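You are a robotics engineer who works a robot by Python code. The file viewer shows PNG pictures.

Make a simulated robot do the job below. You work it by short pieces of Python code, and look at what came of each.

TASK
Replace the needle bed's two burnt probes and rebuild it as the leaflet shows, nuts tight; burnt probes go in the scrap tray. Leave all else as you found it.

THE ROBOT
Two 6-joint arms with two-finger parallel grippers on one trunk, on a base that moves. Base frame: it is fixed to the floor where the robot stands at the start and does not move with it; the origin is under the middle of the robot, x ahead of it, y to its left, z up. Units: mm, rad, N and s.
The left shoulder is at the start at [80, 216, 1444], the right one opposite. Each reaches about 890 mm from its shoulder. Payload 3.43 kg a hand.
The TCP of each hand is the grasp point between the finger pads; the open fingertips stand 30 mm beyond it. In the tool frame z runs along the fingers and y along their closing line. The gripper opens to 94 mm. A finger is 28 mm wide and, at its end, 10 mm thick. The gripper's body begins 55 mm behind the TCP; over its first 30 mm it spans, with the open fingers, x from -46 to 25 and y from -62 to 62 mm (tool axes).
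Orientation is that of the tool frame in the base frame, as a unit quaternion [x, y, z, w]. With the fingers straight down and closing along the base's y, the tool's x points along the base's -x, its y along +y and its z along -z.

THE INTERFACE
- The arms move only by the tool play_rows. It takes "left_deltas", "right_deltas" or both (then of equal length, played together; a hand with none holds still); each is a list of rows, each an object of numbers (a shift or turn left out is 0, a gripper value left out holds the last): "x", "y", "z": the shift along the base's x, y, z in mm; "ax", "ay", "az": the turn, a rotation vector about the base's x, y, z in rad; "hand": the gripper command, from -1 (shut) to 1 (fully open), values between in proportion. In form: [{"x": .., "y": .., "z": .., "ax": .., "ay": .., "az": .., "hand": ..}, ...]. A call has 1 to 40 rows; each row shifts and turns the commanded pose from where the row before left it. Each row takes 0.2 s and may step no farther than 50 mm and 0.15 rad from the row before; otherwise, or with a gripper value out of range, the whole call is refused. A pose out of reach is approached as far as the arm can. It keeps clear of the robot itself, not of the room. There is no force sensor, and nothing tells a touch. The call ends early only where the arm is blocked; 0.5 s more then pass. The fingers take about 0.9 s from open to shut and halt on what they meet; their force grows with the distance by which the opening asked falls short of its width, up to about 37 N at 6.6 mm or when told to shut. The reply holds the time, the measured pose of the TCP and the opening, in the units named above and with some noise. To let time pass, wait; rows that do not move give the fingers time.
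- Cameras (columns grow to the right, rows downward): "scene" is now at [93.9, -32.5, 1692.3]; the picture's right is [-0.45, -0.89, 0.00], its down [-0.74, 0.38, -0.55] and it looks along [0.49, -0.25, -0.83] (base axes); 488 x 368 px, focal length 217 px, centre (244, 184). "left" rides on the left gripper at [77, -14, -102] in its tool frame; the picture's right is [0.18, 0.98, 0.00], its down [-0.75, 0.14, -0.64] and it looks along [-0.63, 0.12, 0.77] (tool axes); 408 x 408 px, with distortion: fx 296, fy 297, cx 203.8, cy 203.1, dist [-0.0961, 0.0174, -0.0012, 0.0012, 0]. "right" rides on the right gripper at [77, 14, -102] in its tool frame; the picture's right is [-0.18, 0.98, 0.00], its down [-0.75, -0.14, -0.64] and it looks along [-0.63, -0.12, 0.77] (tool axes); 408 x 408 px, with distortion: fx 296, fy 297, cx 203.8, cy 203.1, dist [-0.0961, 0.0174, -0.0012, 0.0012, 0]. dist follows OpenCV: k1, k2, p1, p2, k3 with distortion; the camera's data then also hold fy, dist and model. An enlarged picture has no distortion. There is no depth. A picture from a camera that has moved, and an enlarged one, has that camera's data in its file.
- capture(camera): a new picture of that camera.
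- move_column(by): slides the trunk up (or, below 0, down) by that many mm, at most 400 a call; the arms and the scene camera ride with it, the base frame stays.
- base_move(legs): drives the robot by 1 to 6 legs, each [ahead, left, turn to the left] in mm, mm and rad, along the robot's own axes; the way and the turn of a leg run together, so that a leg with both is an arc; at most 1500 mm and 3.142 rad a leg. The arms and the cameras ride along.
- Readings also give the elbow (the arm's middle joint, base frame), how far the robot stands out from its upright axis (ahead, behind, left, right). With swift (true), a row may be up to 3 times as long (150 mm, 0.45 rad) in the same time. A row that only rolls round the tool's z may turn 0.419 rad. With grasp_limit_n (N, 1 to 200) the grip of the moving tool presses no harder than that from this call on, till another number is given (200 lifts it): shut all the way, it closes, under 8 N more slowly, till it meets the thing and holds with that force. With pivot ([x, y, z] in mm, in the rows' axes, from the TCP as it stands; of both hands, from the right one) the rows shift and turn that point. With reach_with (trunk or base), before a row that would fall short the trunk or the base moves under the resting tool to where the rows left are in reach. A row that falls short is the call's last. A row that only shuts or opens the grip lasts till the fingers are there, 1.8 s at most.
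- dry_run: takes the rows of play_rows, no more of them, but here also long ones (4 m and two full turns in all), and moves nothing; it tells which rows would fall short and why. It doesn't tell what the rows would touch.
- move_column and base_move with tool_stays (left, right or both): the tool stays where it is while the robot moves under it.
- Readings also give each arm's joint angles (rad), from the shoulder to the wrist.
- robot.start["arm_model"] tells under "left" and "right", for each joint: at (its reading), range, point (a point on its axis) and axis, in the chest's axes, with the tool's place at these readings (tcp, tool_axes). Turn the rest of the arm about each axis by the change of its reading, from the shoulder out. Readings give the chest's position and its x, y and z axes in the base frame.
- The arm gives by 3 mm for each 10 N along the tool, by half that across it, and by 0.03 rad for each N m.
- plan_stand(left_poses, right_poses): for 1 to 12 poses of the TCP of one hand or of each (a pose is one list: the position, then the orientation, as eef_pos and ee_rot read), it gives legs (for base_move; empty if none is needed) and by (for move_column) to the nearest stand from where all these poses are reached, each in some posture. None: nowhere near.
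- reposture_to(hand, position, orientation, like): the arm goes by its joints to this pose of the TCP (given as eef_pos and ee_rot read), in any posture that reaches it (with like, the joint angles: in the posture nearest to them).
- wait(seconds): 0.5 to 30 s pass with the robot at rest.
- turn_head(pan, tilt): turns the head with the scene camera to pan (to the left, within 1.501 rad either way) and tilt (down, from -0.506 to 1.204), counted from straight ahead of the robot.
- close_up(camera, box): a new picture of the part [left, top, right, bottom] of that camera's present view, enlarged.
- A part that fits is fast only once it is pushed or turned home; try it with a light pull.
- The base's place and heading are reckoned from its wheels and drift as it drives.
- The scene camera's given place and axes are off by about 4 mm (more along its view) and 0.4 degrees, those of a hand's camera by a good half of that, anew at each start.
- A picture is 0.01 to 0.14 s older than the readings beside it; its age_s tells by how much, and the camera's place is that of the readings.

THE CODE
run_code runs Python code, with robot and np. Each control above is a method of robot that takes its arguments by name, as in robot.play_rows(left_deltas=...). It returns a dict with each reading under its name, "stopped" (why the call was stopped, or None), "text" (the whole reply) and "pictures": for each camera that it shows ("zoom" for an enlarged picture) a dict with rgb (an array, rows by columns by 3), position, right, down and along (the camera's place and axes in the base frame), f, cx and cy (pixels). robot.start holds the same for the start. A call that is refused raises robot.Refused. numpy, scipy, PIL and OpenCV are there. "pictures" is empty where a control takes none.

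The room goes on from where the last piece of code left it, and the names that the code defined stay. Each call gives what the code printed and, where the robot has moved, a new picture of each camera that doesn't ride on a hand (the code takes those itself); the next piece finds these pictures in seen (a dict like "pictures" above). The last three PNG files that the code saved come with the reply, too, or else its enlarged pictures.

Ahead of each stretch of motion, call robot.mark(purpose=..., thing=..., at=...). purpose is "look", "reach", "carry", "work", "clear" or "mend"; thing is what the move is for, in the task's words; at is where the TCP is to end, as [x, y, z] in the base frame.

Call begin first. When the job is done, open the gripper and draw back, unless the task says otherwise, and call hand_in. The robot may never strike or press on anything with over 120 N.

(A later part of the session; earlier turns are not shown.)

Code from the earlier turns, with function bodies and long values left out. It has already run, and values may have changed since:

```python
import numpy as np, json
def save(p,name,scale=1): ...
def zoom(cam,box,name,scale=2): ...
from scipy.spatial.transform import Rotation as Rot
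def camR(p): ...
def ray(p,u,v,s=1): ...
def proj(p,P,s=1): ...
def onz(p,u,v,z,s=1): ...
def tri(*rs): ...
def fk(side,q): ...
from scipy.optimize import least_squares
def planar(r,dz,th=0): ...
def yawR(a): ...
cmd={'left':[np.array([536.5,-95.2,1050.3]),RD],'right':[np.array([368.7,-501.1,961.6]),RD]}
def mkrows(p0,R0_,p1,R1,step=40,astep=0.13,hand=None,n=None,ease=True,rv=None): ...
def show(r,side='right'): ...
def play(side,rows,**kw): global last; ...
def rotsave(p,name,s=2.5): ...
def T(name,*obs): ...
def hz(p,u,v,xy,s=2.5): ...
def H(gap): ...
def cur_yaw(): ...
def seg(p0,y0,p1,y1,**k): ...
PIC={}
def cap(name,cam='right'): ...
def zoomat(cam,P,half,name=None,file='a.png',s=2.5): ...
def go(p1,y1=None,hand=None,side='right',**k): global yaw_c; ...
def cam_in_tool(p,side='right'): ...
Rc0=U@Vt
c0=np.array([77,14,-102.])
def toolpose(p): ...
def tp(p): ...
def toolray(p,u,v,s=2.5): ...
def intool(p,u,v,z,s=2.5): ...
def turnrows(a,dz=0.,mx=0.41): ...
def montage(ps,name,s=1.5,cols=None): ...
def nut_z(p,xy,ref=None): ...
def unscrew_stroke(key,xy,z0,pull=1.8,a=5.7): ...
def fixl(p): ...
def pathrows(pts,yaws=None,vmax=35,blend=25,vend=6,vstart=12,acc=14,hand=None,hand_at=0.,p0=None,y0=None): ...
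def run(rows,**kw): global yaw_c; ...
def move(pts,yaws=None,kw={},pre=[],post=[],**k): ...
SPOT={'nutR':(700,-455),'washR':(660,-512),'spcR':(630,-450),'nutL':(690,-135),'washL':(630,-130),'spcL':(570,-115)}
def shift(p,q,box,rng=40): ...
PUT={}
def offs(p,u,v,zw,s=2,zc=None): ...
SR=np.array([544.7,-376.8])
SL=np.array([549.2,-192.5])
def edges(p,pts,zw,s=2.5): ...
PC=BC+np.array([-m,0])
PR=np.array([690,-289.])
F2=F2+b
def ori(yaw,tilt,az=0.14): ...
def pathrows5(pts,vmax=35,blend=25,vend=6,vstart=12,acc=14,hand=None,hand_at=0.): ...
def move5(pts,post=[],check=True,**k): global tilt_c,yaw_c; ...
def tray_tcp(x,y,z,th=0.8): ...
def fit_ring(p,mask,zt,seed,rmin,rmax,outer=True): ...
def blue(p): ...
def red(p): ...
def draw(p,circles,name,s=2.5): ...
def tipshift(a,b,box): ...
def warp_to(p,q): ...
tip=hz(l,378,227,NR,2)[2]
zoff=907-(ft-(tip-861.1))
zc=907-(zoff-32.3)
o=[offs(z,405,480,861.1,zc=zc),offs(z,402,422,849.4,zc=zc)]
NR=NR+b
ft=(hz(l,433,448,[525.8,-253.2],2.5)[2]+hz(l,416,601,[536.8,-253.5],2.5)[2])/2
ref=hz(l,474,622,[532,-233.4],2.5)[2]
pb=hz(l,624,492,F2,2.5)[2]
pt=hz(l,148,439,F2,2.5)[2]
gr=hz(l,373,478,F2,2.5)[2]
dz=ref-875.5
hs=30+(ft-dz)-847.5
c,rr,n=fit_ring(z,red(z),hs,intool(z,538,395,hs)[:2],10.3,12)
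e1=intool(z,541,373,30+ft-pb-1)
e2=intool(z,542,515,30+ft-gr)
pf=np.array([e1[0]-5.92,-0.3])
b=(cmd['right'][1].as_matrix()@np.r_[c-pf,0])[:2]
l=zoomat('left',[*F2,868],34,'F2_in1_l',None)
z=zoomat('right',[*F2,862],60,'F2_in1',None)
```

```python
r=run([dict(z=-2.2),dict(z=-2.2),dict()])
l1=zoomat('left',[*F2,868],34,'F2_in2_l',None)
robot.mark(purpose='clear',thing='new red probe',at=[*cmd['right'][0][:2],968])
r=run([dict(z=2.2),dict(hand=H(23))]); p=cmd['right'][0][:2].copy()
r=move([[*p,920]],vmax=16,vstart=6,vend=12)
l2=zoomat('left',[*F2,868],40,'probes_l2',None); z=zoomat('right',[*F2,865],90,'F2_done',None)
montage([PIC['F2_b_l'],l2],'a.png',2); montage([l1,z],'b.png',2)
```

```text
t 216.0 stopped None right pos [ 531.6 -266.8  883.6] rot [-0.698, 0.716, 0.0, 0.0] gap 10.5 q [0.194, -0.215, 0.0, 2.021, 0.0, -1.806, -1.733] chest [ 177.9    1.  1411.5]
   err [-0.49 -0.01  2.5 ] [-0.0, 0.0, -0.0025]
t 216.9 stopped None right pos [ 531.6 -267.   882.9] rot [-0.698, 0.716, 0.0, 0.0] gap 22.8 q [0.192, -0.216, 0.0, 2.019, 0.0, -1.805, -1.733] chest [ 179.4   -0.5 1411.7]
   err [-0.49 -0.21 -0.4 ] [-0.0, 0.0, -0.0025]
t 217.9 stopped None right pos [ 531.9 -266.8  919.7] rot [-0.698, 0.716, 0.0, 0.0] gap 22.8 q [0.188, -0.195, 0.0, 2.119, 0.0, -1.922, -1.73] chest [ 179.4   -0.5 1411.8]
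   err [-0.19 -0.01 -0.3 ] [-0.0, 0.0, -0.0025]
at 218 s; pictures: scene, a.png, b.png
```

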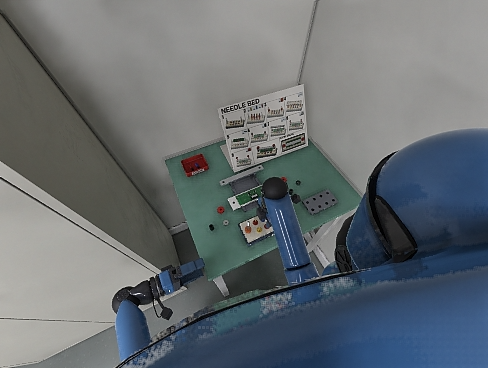

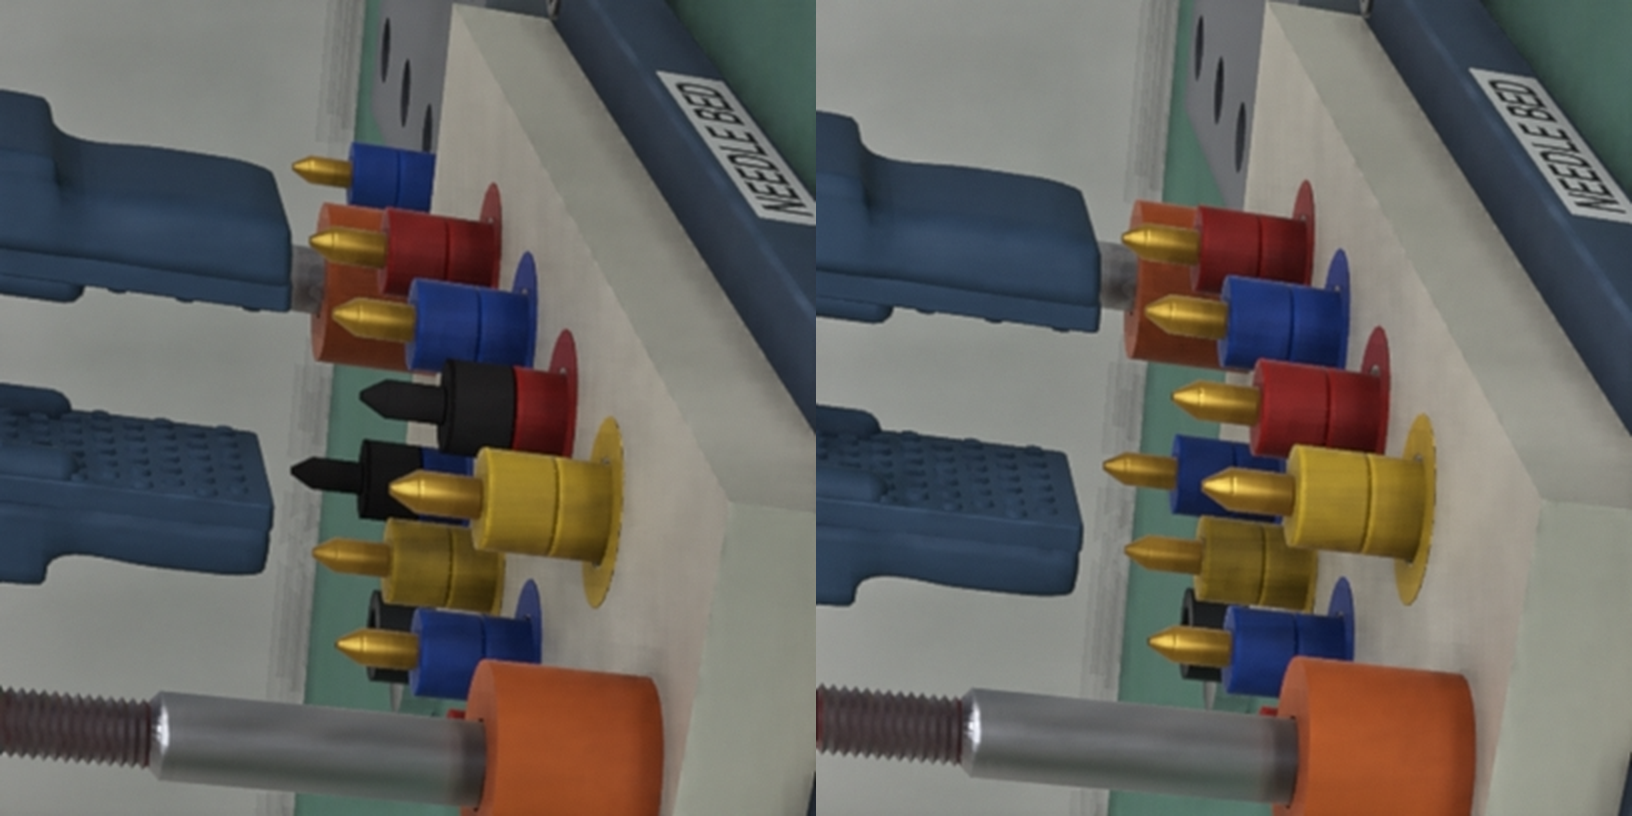

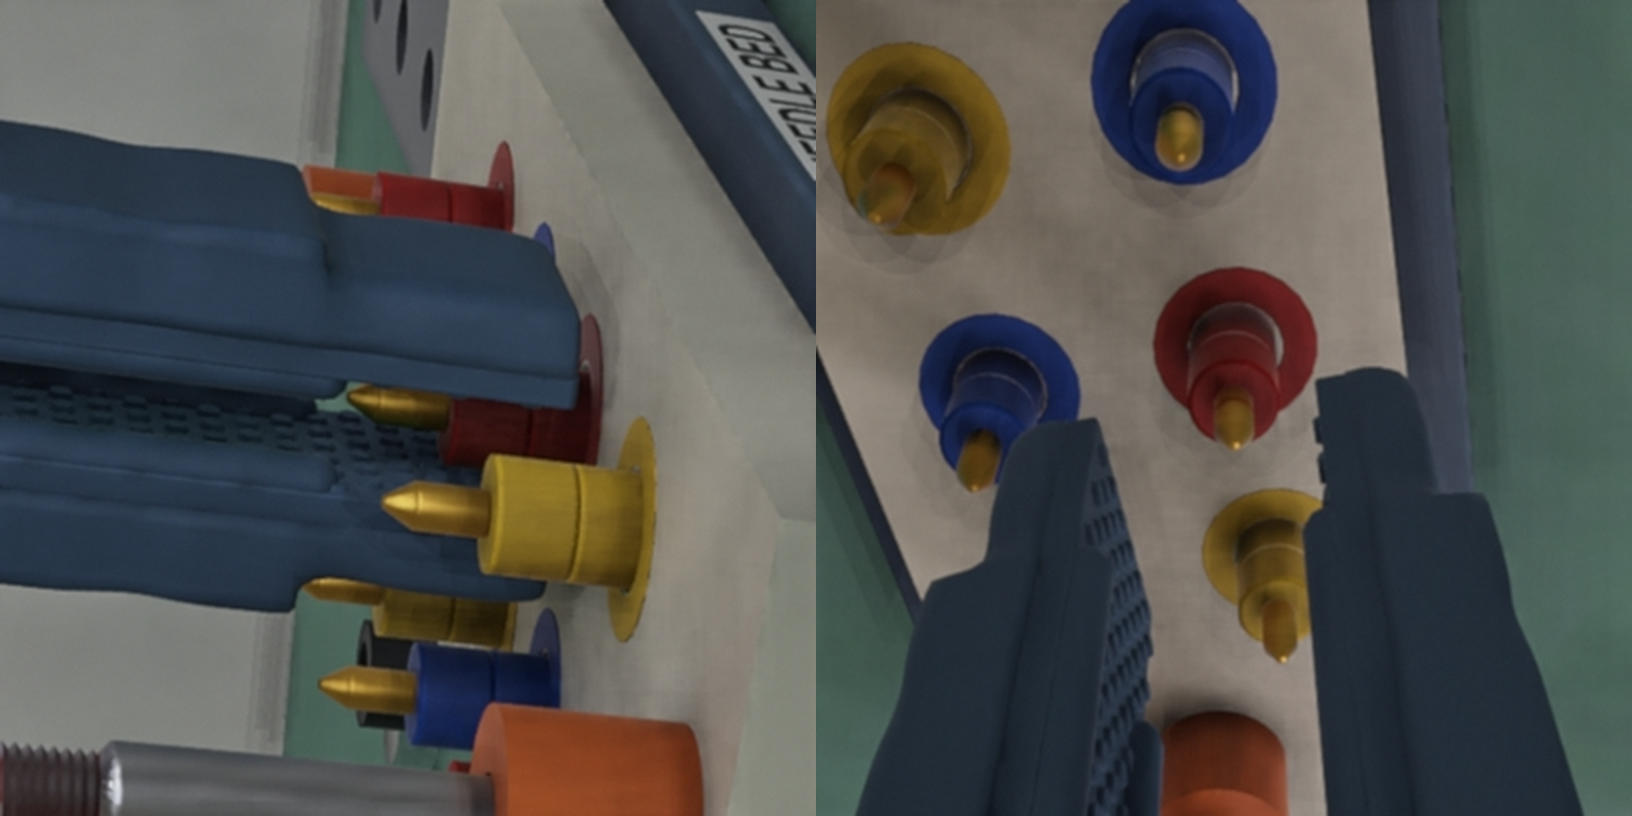

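```python
r=robot.move_column(by=48); last=r; show(r); cmd['right'][0][2]+=48; cmd['left'][0][2]+=48
s=zoomat('scene',[547,-285,850],41,None,'c.png',2)
robot.mark(purpose='reach',thing='plate with the board',at=[*PR,859])
r=move([[620,-280,962],[*PR,925],[*PR,872]],blend=[40,25],vend=5,hand=H(72))
z=zoomat('right',[*PR,835],130,'plate_re0','a.png',2)
l=zoomat('left',[690,-240,835],50,'plate_re0_l','b.png',2)
```

```text
t 219.1 stopped None right pos [ 531.3 -267.   965.5] rot [-0.698, 0.716, 0.0, 0.0] gap 22.8 q [0.194, -0.197, 0.0, 2.115, 0.0, -1.92, -1.733] chest [ 180.     0.6 1460.4]
t 221.2 stopped None right pos [ 691.3 -288.7  869.7] rot [-0.698, 0.716, 0.001, -0.001] gap 72.3 q [0.173, 0.236, 0.0, 1.323, 0.0, -1.562, -1.714] chest [ 180.2    0.6 1460.4]
   err [ 1.3  0.3 -2.3] [0.0, 0.0028, -0.0025]
at 221 s; pictures: scene, c.png, a.png, b.png
```

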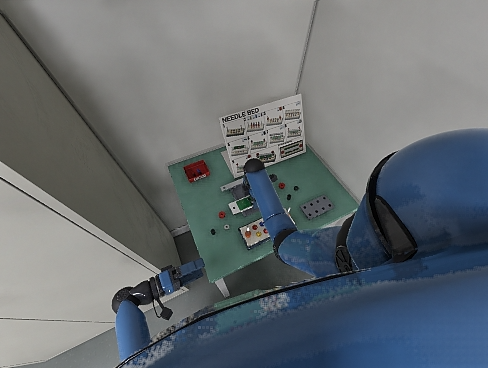

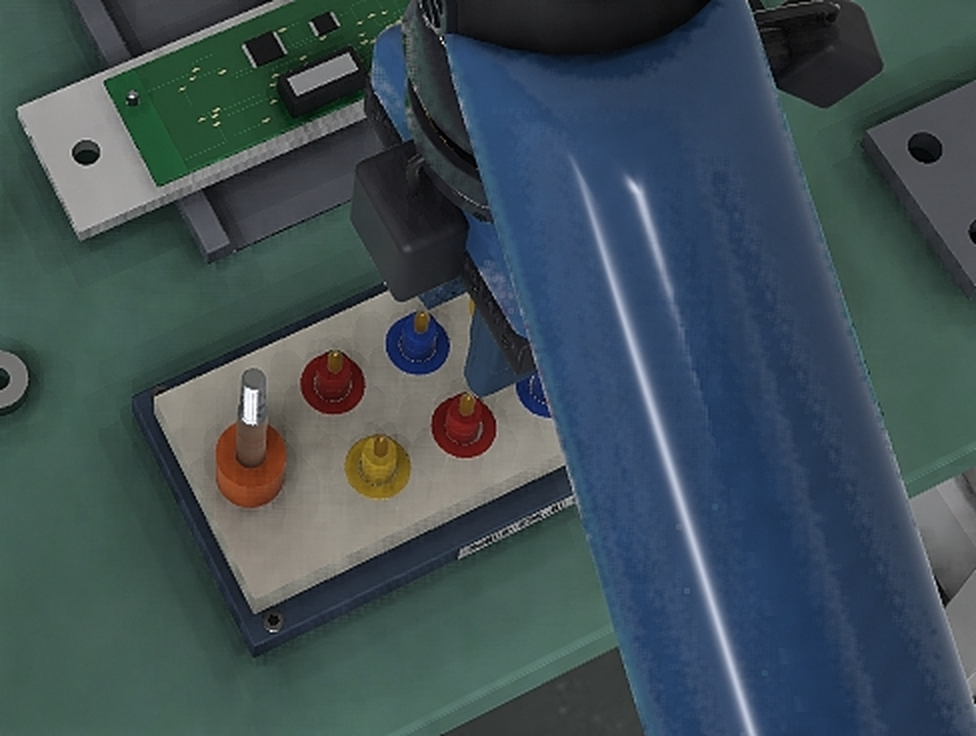

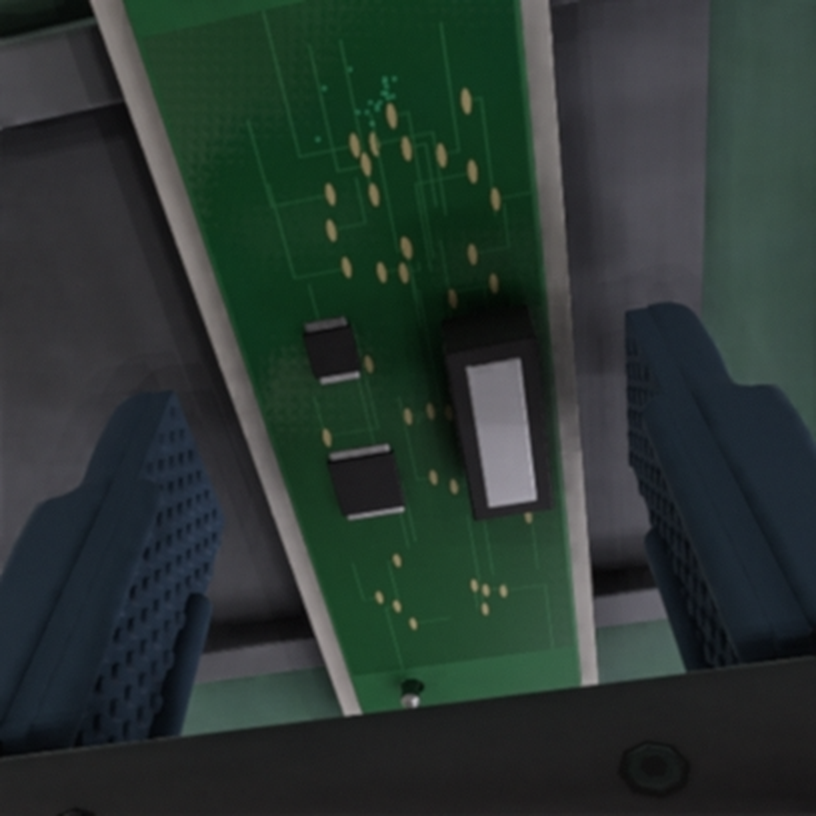

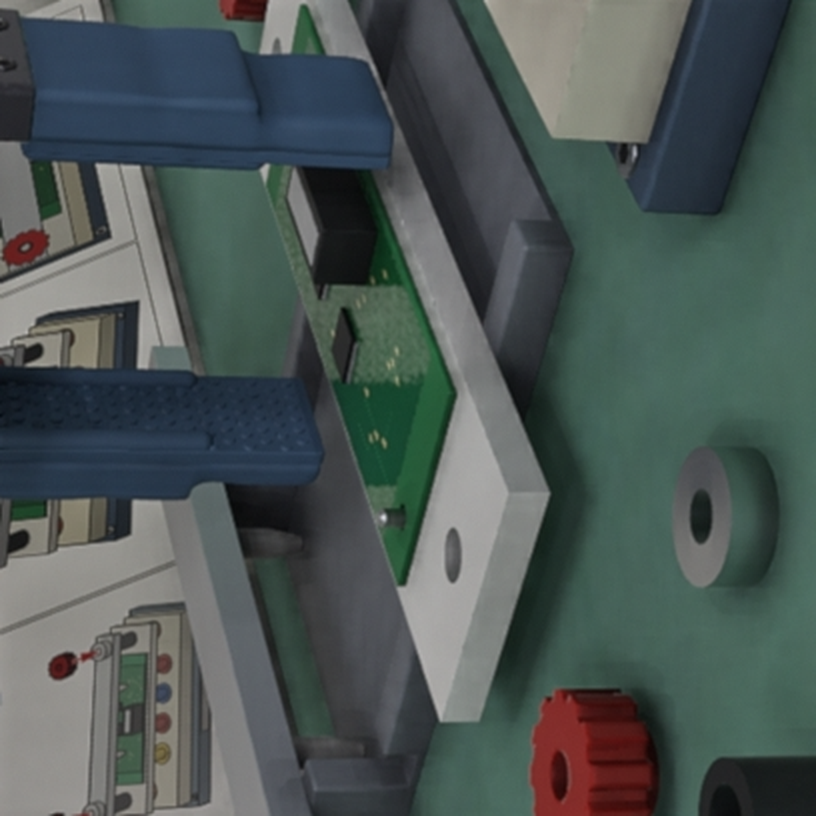

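```python
from scipy import ndimage as ndi
def pads(p):
    a=p['rgb'].astype(float); w=np.clip(a[...,0]-a[...,2]-12,0,None)*(a[...,0]>60)*(a[...,1]>a[...,2]+10)
    lab,n=ndi.label(w>8); out=[]
    for i in range(1,n+1):
        m=lab==i
        if 5<m.sum()<120:
            ring=ndi.binary_dilation(m,iterations=4)&~ndi.binary_dilation(m,iterations=2)
            if np.mean(a[ring][:,1]>a[ring][:,0]*1.25)>0.75: out.append(ndi.center_of_mass(w*m)[::-1])
    return np.array(out)
def projtool(p,X):
    q=(np.atleast_2d(X)-c0)@Rc0; return np.c_[q[:,0]/q[:,2]*p['f']+p['cx'],q[:,1]/q[:,2]*p['f']+p['cy']]
ref=PIC['plate_g']; PADS=np.array([intool(ref,u,v,19.0,1) for u,v in pads(ref)]); print(len(PADS))
def padpose(p,x0,six=False):
    D=pads(p); x=np.r_[x0,0,0,0].astype(float); cen=np.array([0,0,19.])
    def tr(x): return Rot.from_rotvec([x[4],x[5],x[3]]).apply(PADS-cen)+cen+x[:3]
    for tol in (9,5,2,1.2):
        d=np.linalg.norm(projtool(p,tr(x))[:,None]-D[None],axis=2); j=d.argmin(1); k=d.min(1)<tol
        f=lambda y:(projtool(p,tr(np.r_[y,np.zeros(6-len(y))]))[k]-D[j[k]]).ravel()
        s=least_squares(f,x if six else x[:4],loss='soft_l1',f_scale=0.4); x=np.r_[s.x,np.zeros(6-len(s.x))]
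    return np.round(x[:3],2),np.round(x[3:],4).tolist(),int(k.sum()),round(float(np.sqrt(np.mean(s.fun**2))),2)
print('up',padpose(PIC['plate_up'],[0,0,0]),'put',padpose(PUT['plate']['pic'],[0,-1,-1]))
pp=padpose(z,[0,0,12]); print('now',pp,padpose(z,[0,0,12],True))
```

```text
32
up (array([ 0.  , -0.01, -0.02]), [0.0, 0.0, 0.0], 30, 0.14) put (array([-0.43, -0.94, -0.73]), [0.0011, 0.0, 0.0], 31, 0.14)
now (array([ 0.8 ,  0.3 , 13.05]), [-0.0009, 0.0, 0.0], 30, 0.13) (array([ 0.81,  0.3 , 13.03]), [-0.0008, 0.0035, 0.0006], 30, 0.13)
at 221 s; pictures: none, as the robot has not moved
```

```python
b=(cmd['right'][1].as_matrix()@np.r_[pp[0][:2],0])[:2]; P=PR+b
r=move([[*P,859]],vmax=8,vstart=5,vend=3,post=[dict(),dict(hand=-1)])
z=zoomat('right',[*PR,835],130,'plate_re1',None); print('gripped',padpose(z,[0,0,0],True))
robot.mark(purpose='carry',thing='plate with the board onto the studs',at=[*PC,899])
r=move([[*P,925],[625,-286,979],[*PC,979],[*PC,971]],blend=[25,35,5],vmax=24,vstart=3,acc=6,vend=3)
z=zoomat('right',[*PC,940],130,'plate_re2',None); print('in hand',padpose(z,[0,0,0],True))
l=zoomat('left',[*SL,935],35,'plate_re_lL',None); l2=zoomat('left',[*SR,935],35,'plate_re_lR',None)
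s=zoomat('scene',[547,-200,935],41,'plate_re_s',None)
montage([PIC['plate_up_lL'],l,PIC['plate_up_lR'],l2],'a.png',1.7,2); montage([PIC['plate_up_s'],s],'b.png',2); montage([PIC['plate_up'],z],'c.png',2)
```

```text
t 223.0 stopped None right pos [ 691.  -288.8  858.2] rot [-0.698, 0.716, 0.001, -0.001] gap 57.7 q [0.175, 0.239, 0.0, 1.278, 0.0, -1.52, -1.716] chest [ 179.7    0.6 1460.4]
   err [ 1.32  0.99 -0.8 ] [0.0, 0.0028, -0.0025]
gripped (array([0.3 , 0.18, 0.54]), [0.0001, 0.0037, 0.0014], 32, 0.11)
t 226.3 stopped None right pos [ 548.5 -284.5  970.6] rot [-0.698, 0.716, 0.002, 0.0] gap 57.7 q [0.239, -0.138, 0.0, 2.075, 0.0, -1.939, -1.78] chest [ 180.     0.5 1460.4]
   err [ 1.15  0.2  -0.4 ] [0.0029, 0.0028, -0.0025]
in hand (array([0.25, 0.14, 0.6 ]), [0.0, 0.0068, 0.0007], 30, 0.16)
at 226 s; pictures: scene, a.png, b.png, c.png
```

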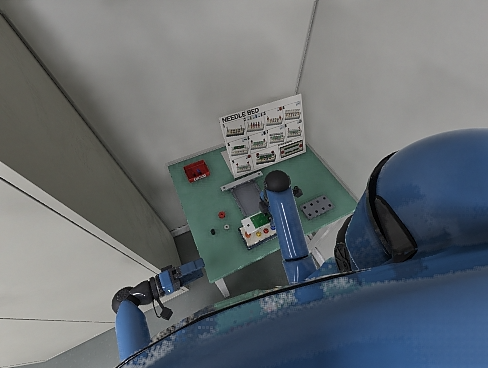

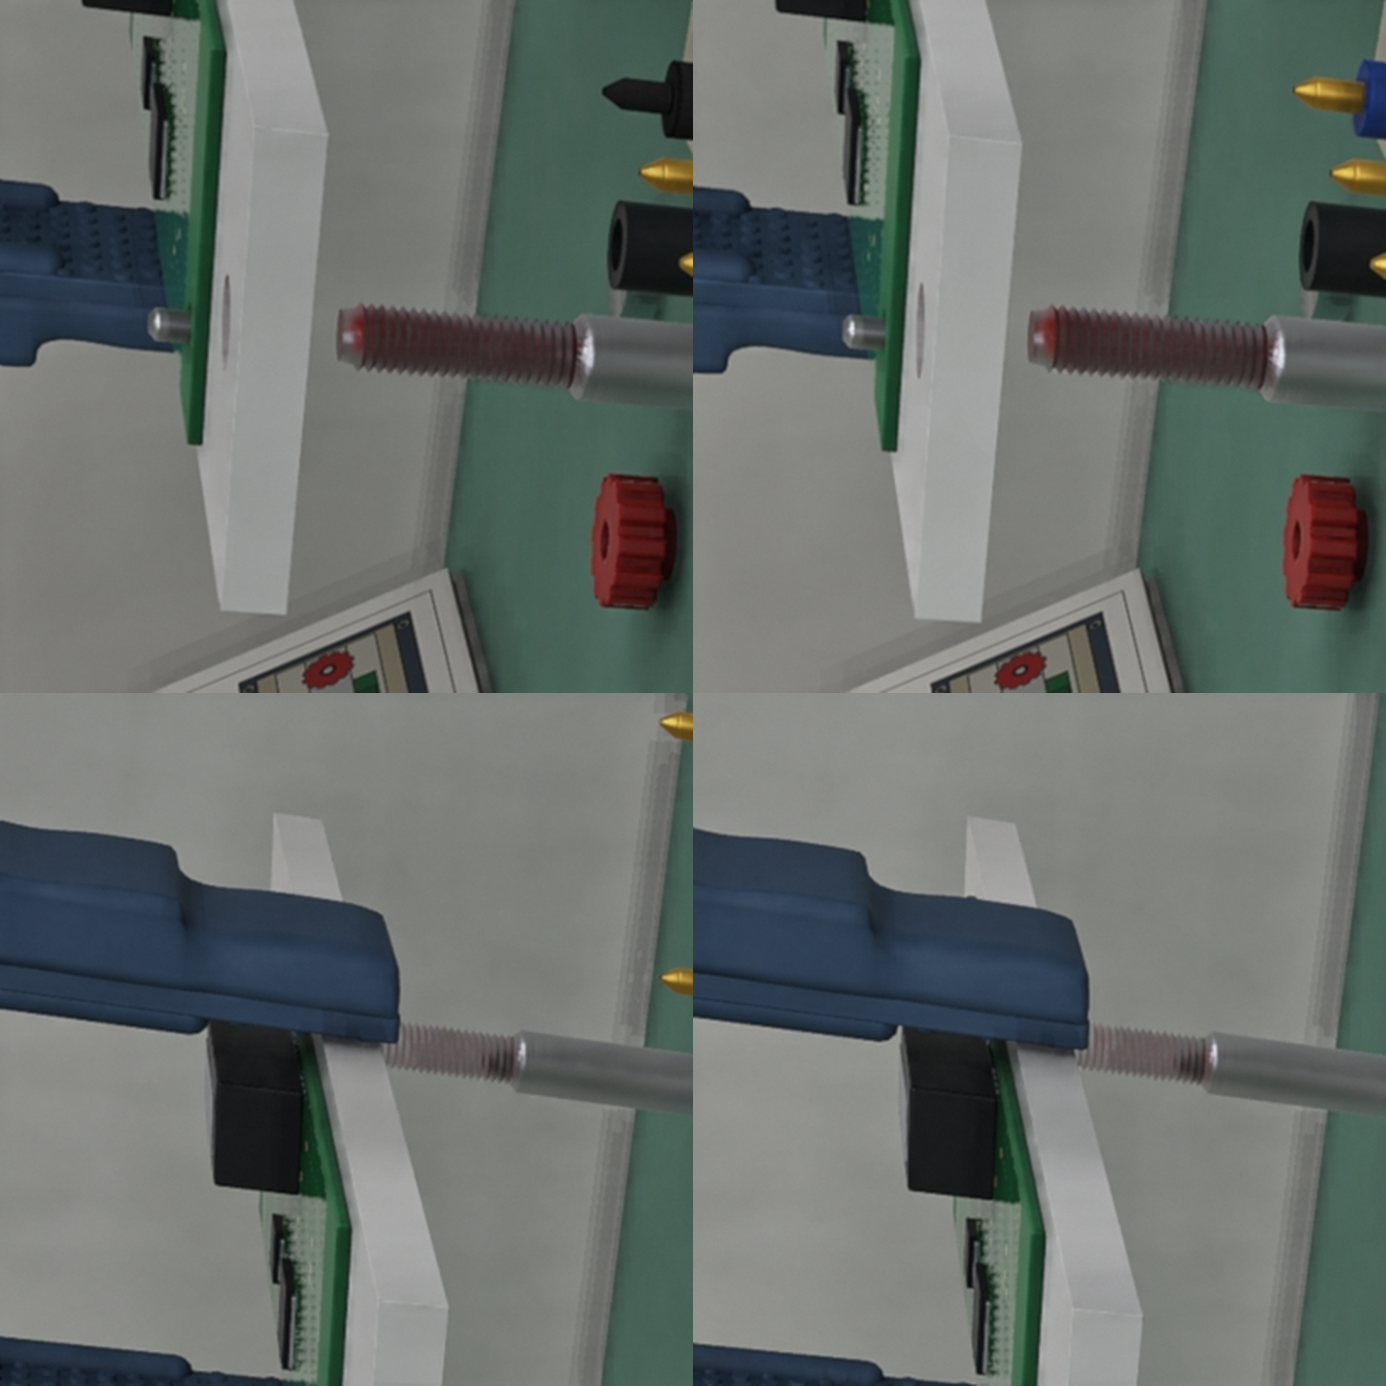

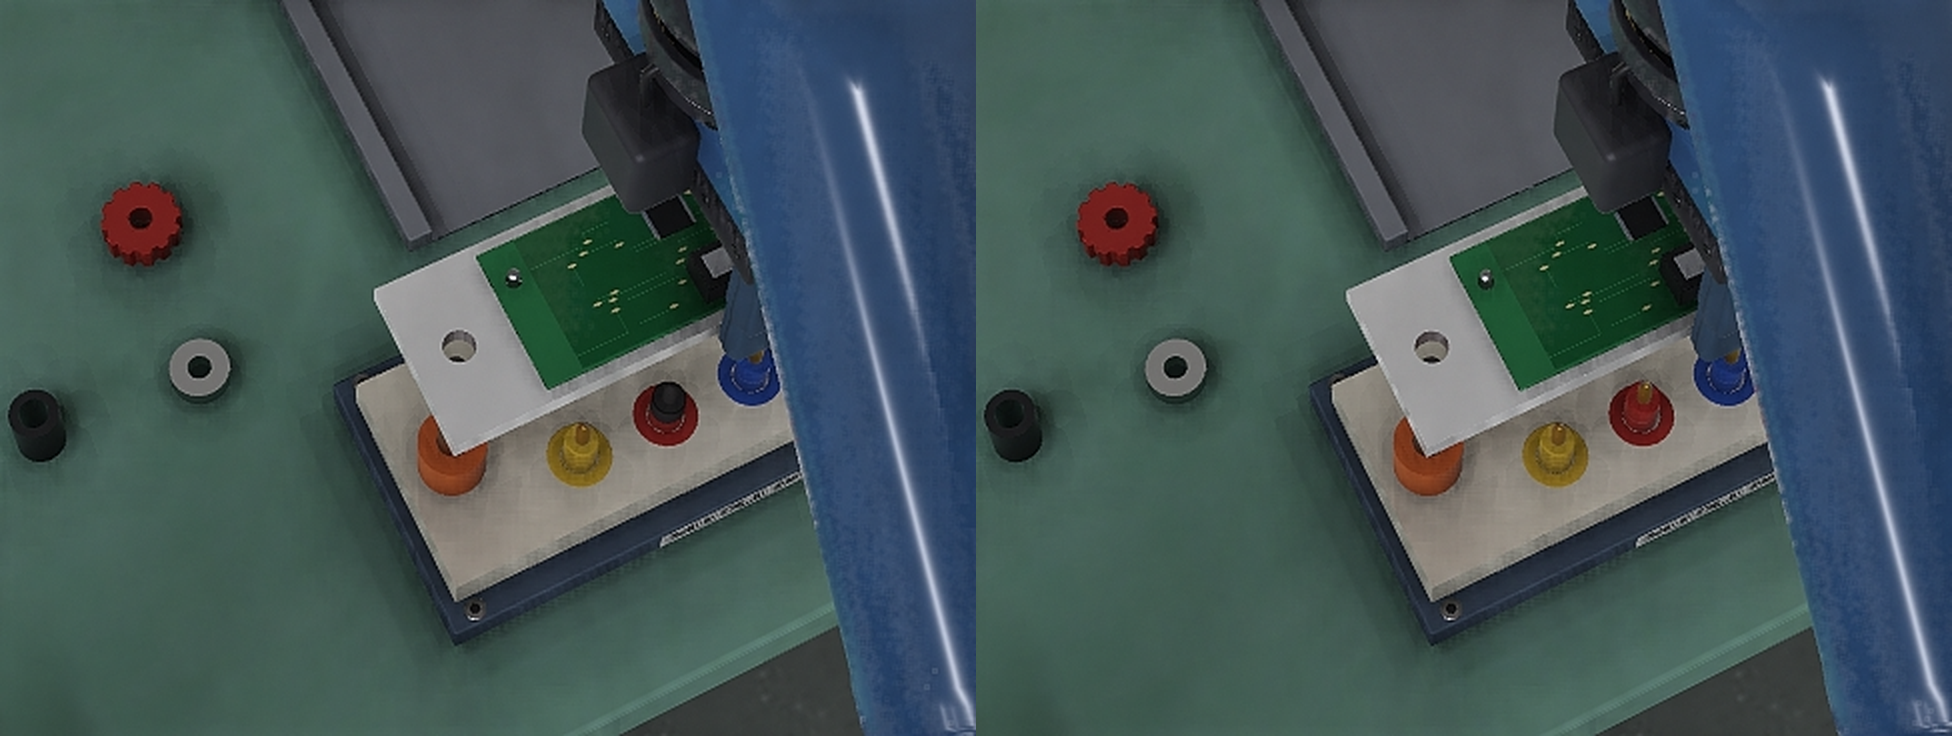

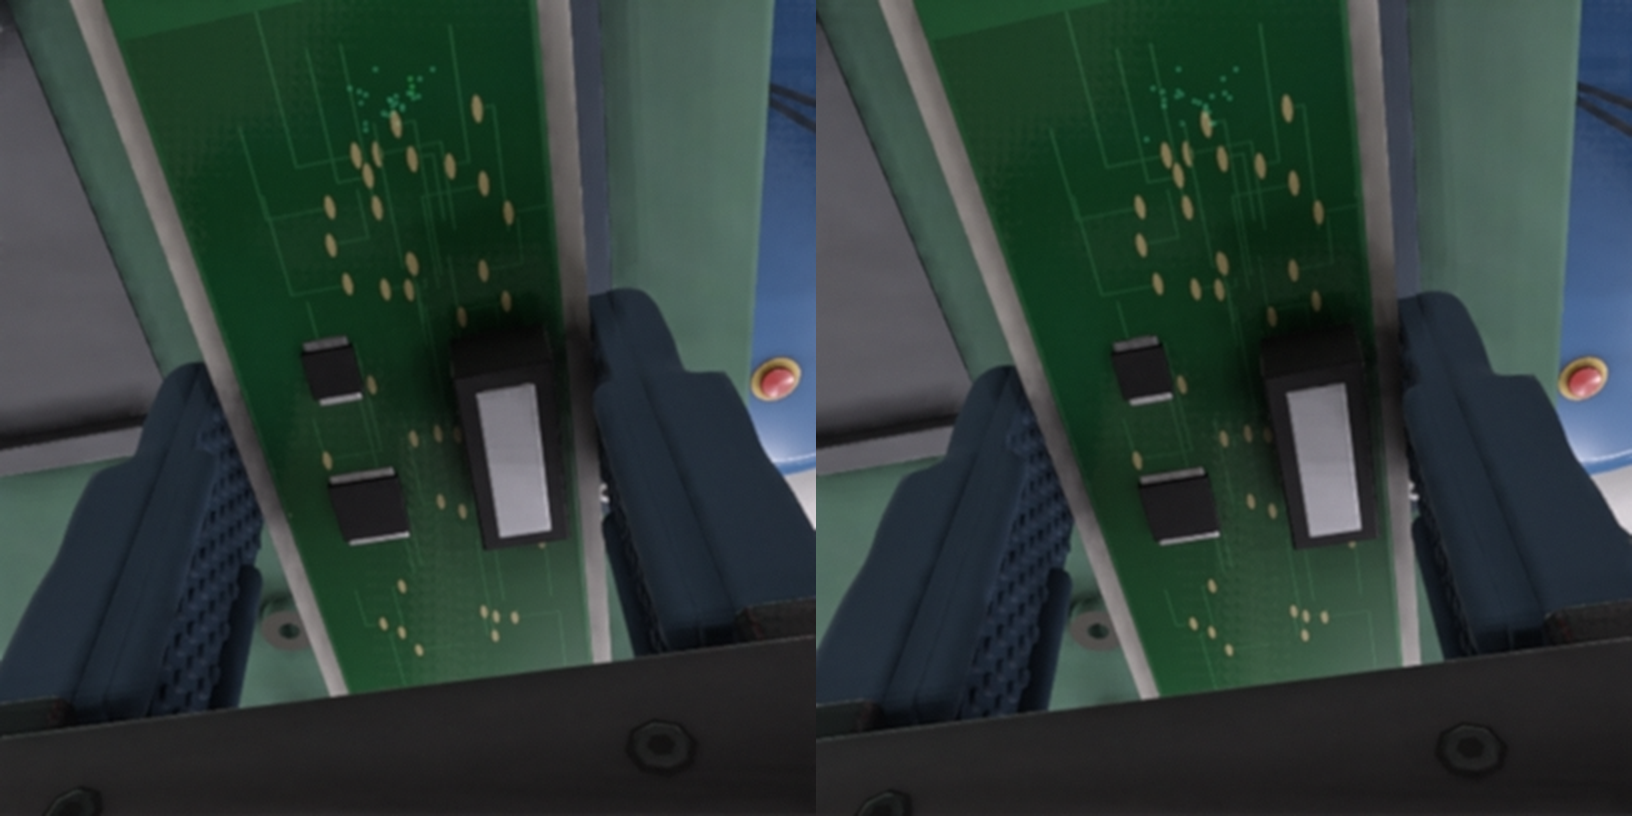

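```python
def scene_delta(a,b,box,zt,static=[40,80,110,215]):
    t=shift(a,b,box,12); s_=shift(a,b,static,12); d=t[:2]-s_[:2]; c=np.array([(box[0]+box[2])/2,(box[1]+box[3])/2])
    return (onz(a,*(c+d),zt)-onz(a,*c,zt))[:2],t[2],s_[2]
print('now - ref',scene_delta(PIC['plate_up_s'],s,[205,150,260,200],948))
# absolute: hole against the stud top, all in the reference picture's frame
a=PIC['plate_up_s']; o=PIC['bed_open_s']; w=warp_to(a,o); sh=shift(a,w,[180,235,250,325],12); print(sh)
st_uv=np.array([(317+.5)/2.5-.5,(473+.5)/2.5-.5]); k=a['f']/o['f']; st_uv=k*(st_uv-[o['cx'],o['cy']])+[a['cx'],a['cy']]-sh[:2]
stud=onz(a,*st_uv,935.2); hole=onz(a,573.5,432.5,947.6,2.5); print('ref hole - stud',hole-stud)
def lat(a,b,box,sbox,P):
    t=shift(a,b,box,15); s_=shift(a,b,sbox,15); d=t[:2]-s_[:2]; c=proj(a,P); A=hz(a,*c,P,1); B=hz(a,*(c+d),P,1); return B-A,round(t[2],2),round(s_[2],2)
print('left end',lat(PIC['plate_up_lL'],l,[120,55,200,100],[300,170,380,245],[520,-178,945]))
print('right end',lat(PIC['plate_up_lR'],l2,[150,62,200,100],[270,185,340,245],[516,-393,945]))
```

```text
now - ref (array([0.36, 1.07]), np.float64(0.9337072968482971), np.float64(0.9941320419311523))
[0.08 0.02 0.99]
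ref hole - stud [ 1.18 -1.57 12.4 ]
left end (array([ 0.16,  0.06, -0.37]), np.float64(0.99), np.float64(0.99))
right end (array([ 0.27,  0.05, -0.34]), np.float64(0.98), np.float64(0.99))
at 226 s; pictures: none, as the robot has not moved
```

```python
P=PC+[-0.5,0.1]
r=run([dict(x=-0.5,y=0.1,z=-1),dict(z=-2),dict(z=-2.5),dict(z=-3),dict(z=-4),dict(z=-5),dict(z=-4)])
z=zoomat('right',[*PC,920],130,None,None); print('in hand',padpose(z,[0,0,0],True))
l=zoomat('left',[547,-250,915],60,None,'a.png',2); s=zoomat('scene',[547,-200,935],41,None,'b.png',2)
```

```text
t 228.0 stopped None right pos [ 547.8 -285.9  947.2] rot [-0.698, 0.716, 0.002, 0.0] gap 57.7 q [0.243, -0.154, 0.0, 2.018, 0.0, -1.868, -1.782] chest [ 180.     0.5 1460.4]
   err [ 0.95 -1.3  -2.3 ] [0.0029, 0.0028, -0.0025]
in hand (array([0.27, 0.13, 0.61]), [-0.0, 0.0047, 0.0004], 31, 0.12)
at 228 s; pictures: scene, a.png, b.png
```

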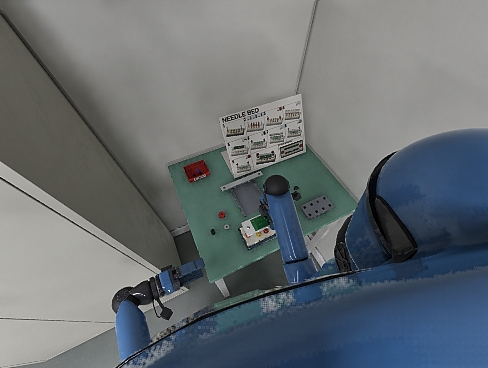

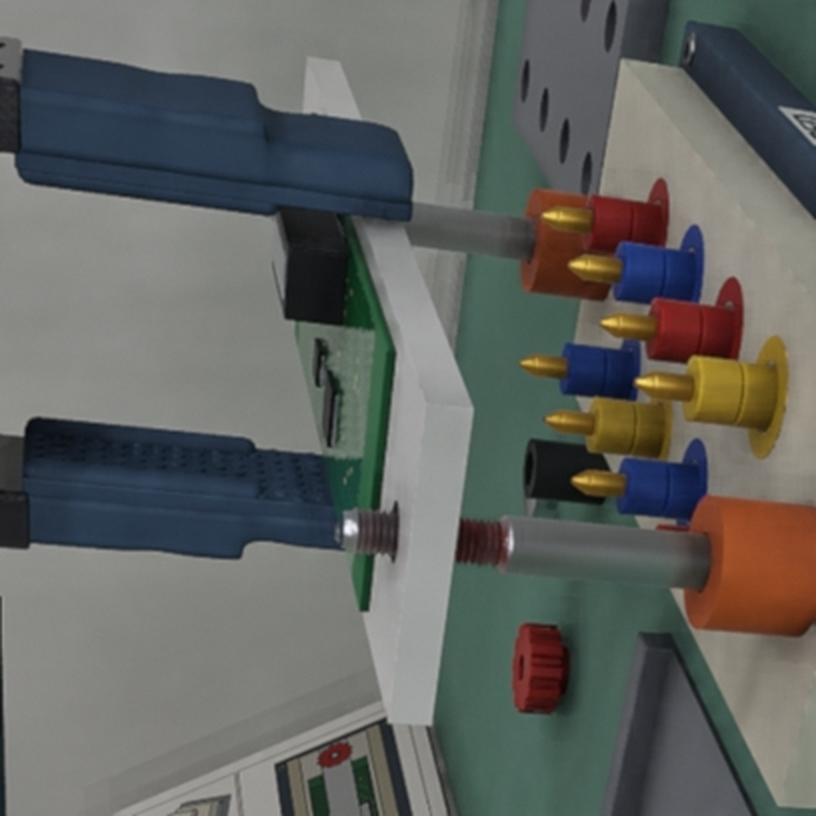

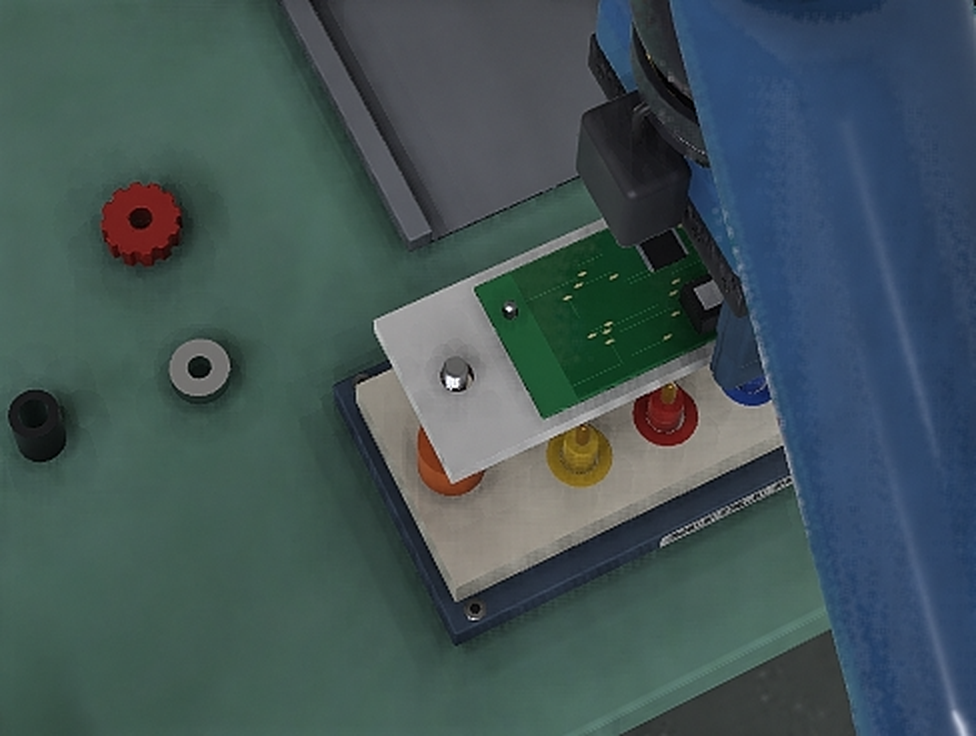

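```python
r=run([dict(y=0.5,z=-4),dict(z=-5),dict(z=-3),dict(z=-2.5),dict(z=-3),dict(z=-5),dict(z=-6),dict(z=-6),dict(z=-4)])
z=zoomat('right',[*PC,890],130,None,None); print('in hand',padpose(z,[0,0,0],True),cmd['right'][0])
l=zoomat('left',[547,-240,885],60,None,'a.png',2.5)
```

```text
t 230.3 stopped None right pos [ 546.  -284.   908.8] rot [-0.699, 0.715, 0.001, -0.001] gap 57.7 q [0.239, -0.168, 0.0, 1.909, 0.0, -1.744, -1.782] chest [ 180.2    0.5 1460.4]
   err [-0.85  0.1  -2.2 ] [0.0, 0.0028, 0.0004]
in hand (array([0.3 , 0.13, 0.53]), [0.0001, 0.0065, 0.0014], 32, 0.13) [ 546.85 -284.1   911.  ]
at 230 s; pictures: scene, a.png
```

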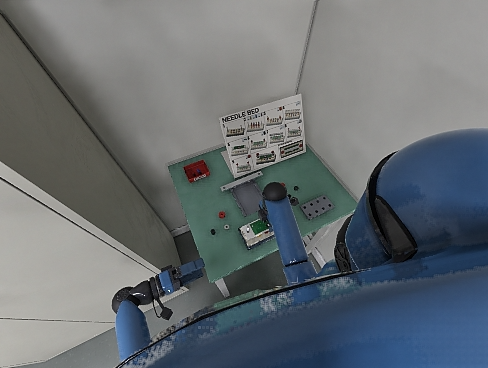

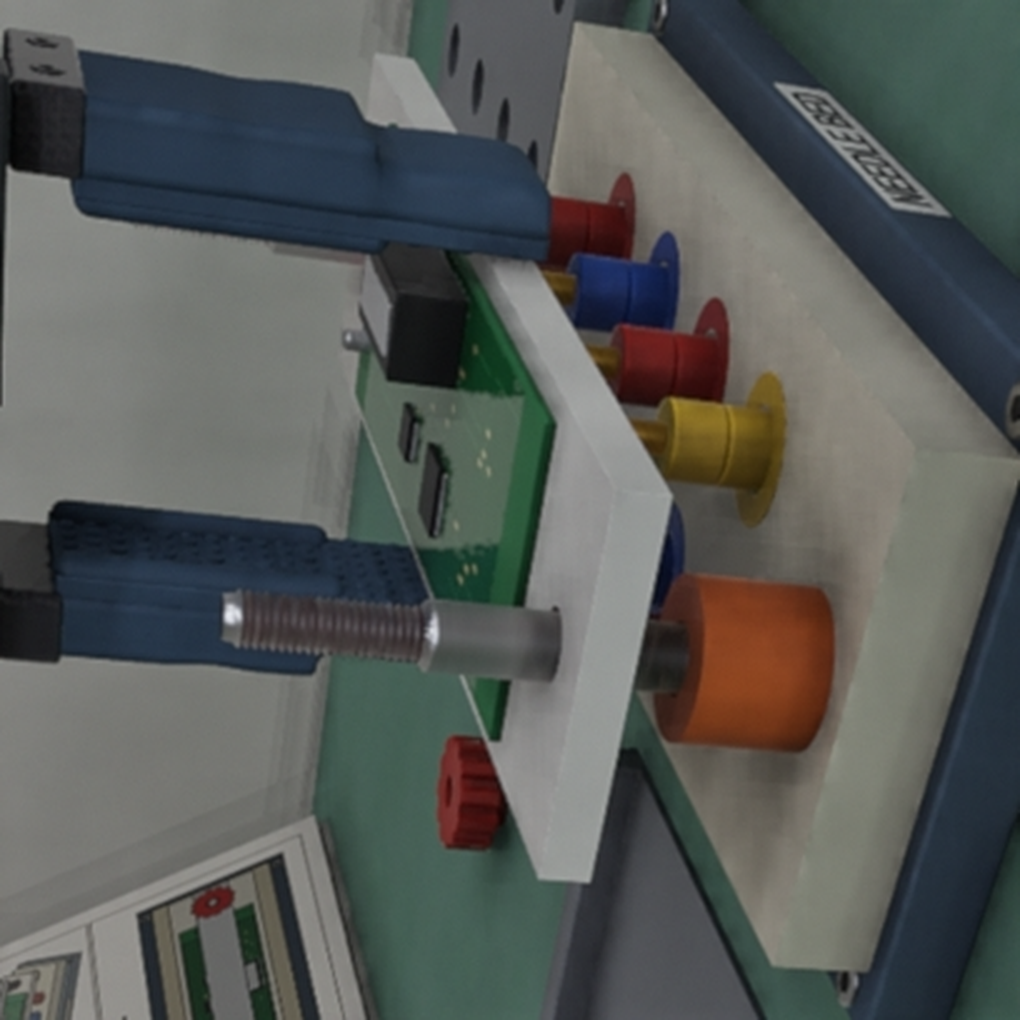

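```python
r=run([dict(z=-2.5),dict(z=-2.5),dict(z=-2.5),dict(z=-2.5),dict(z=-2.2),dict()])
z=zoomat('right',[*PC,876],130,None,None); print('in hand',padpose(z,[0,0,0],True),cmd['right'][0])
l=zoomat('left',[547,-240,885],60,'plate_down_l',None)
a=PIC['plate_g_l']; print('static',shift(a,l,[310,25,385,95],10),'left end',shift(a,l,[225,300,285,362],15),'right end',shift(a,l,[160,20,205,50],15),'pcb',shift(a,l,[165,100,235,165],15))
montage([a,l],'a.png',2)
```

```text
t 231.7 stopped None right pos [ 547.2 -283.5  897.8] rot [-0.699, 0.715, 0.0, 0.0] gap 57.7 q [0.239, -0.169, 0.0, 1.876, 0.0, -1.707, -1.782] chest [ 180.     0.5 1460.5]
   err [ 0.35  0.6  -1.  ] [-0.0, 0.0, 0.0004]
in hand (array([0.27, 0.13, 0.61]), [0.0002, 0.0032, 0.0009], 32, 0.12) [ 546.85 -284.1   898.8 ]
static [-1.2   0.25  0.98] left end [ 0.33 -0.89  0.98] right end [-0.1  -0.84  0.99] pcb [ 0.51 -1.07  0.99]
at 232 s; pictures: scene, a.png
```

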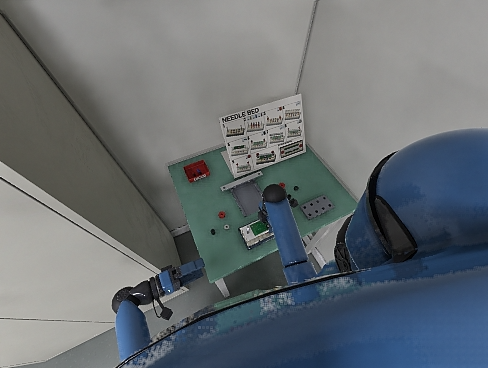

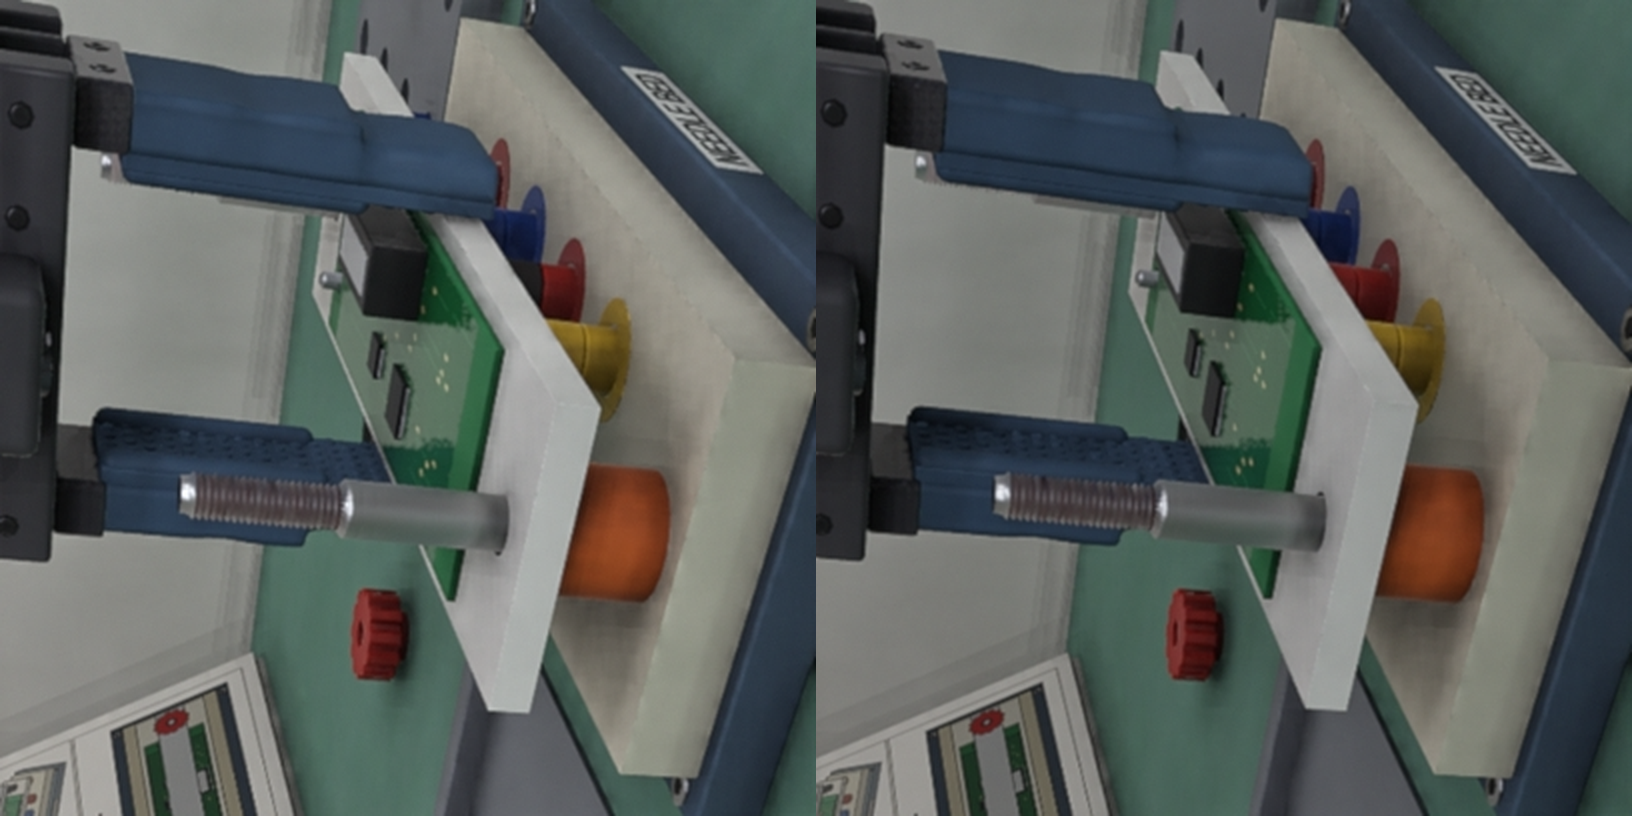

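```python
robot.mark(purpose='clear',thing='plate with the board',at=[*cmd['right'][0][:2],950])
r=run([dict(hand=H(72))]); p=cmd['right'][0][:2].copy()
l=zoomat('left',[547,-240,885],60,'plate_rel_l',None); print('left end',shift(PIC['plate_down_l'],l,[225,300,285,362],15),'right end',shift(PIC['plate_down_l'],l,[160,20,205,50],15),'static',shift(PIC['plate_down_l'],l,[310,25,385,95],10))
x,y=SPOT['spcR']
robot.mark(purpose='reach',thing='right black spacer',at=[x,y,857.3])
r=move([[*p,958],[560,-292,975],[625,-370,975],[x,y,920],[x,y,857.3]],blend=[10,15,35,25],vstart=8,vend=4,hand=H(36),hand_at=0.35)
z=zoomat('right',[x,y,835],70,'spcR_re',None); montage([PUT['spcR']['pic'],z],'a.png',2)
l=zoomat('left',[547,-260,885],60,'plate_on_l','b.png',2.5)
print(shift(PUT['spcR']['pic'],z,[145,100,268,275],25))
```

```text
t 232.3 stopped None right pos [ 547.2 -283.5  897.4] rot [-0.699, 0.715, 0.0, 0.001] gap 71.8 q [0.239, -0.169, 0.0, 1.874, 0.0, -1.705, -1.782] chest [ 179.8    0.6 1460.4]
   err [ 0.35  0.6  -1.4 ] [0.0014, -0.0014, 0.0004]
left end [-0.03  0.29  1.  ] right end [  2.91 -12.41   0.32] static [-0.27  0.22  0.98]
t 235.3 stopped None right pos [ 629.1 -449.9  857.4] rot [-0.698, 0.716, 0.0, 0.001] gap 36.0 q [0.571, 0.241, 0.0, 1.274, 0.002, -1.513, -2.114] chest [ 179.9    0.5 1460.4]
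   err [-0.9  0.1  0.1] [0.0014, -0.0014, -0.0025]
[-1.73 -7.47  0.99]
at 235 s; pictures: scene, a.png, b.png
```

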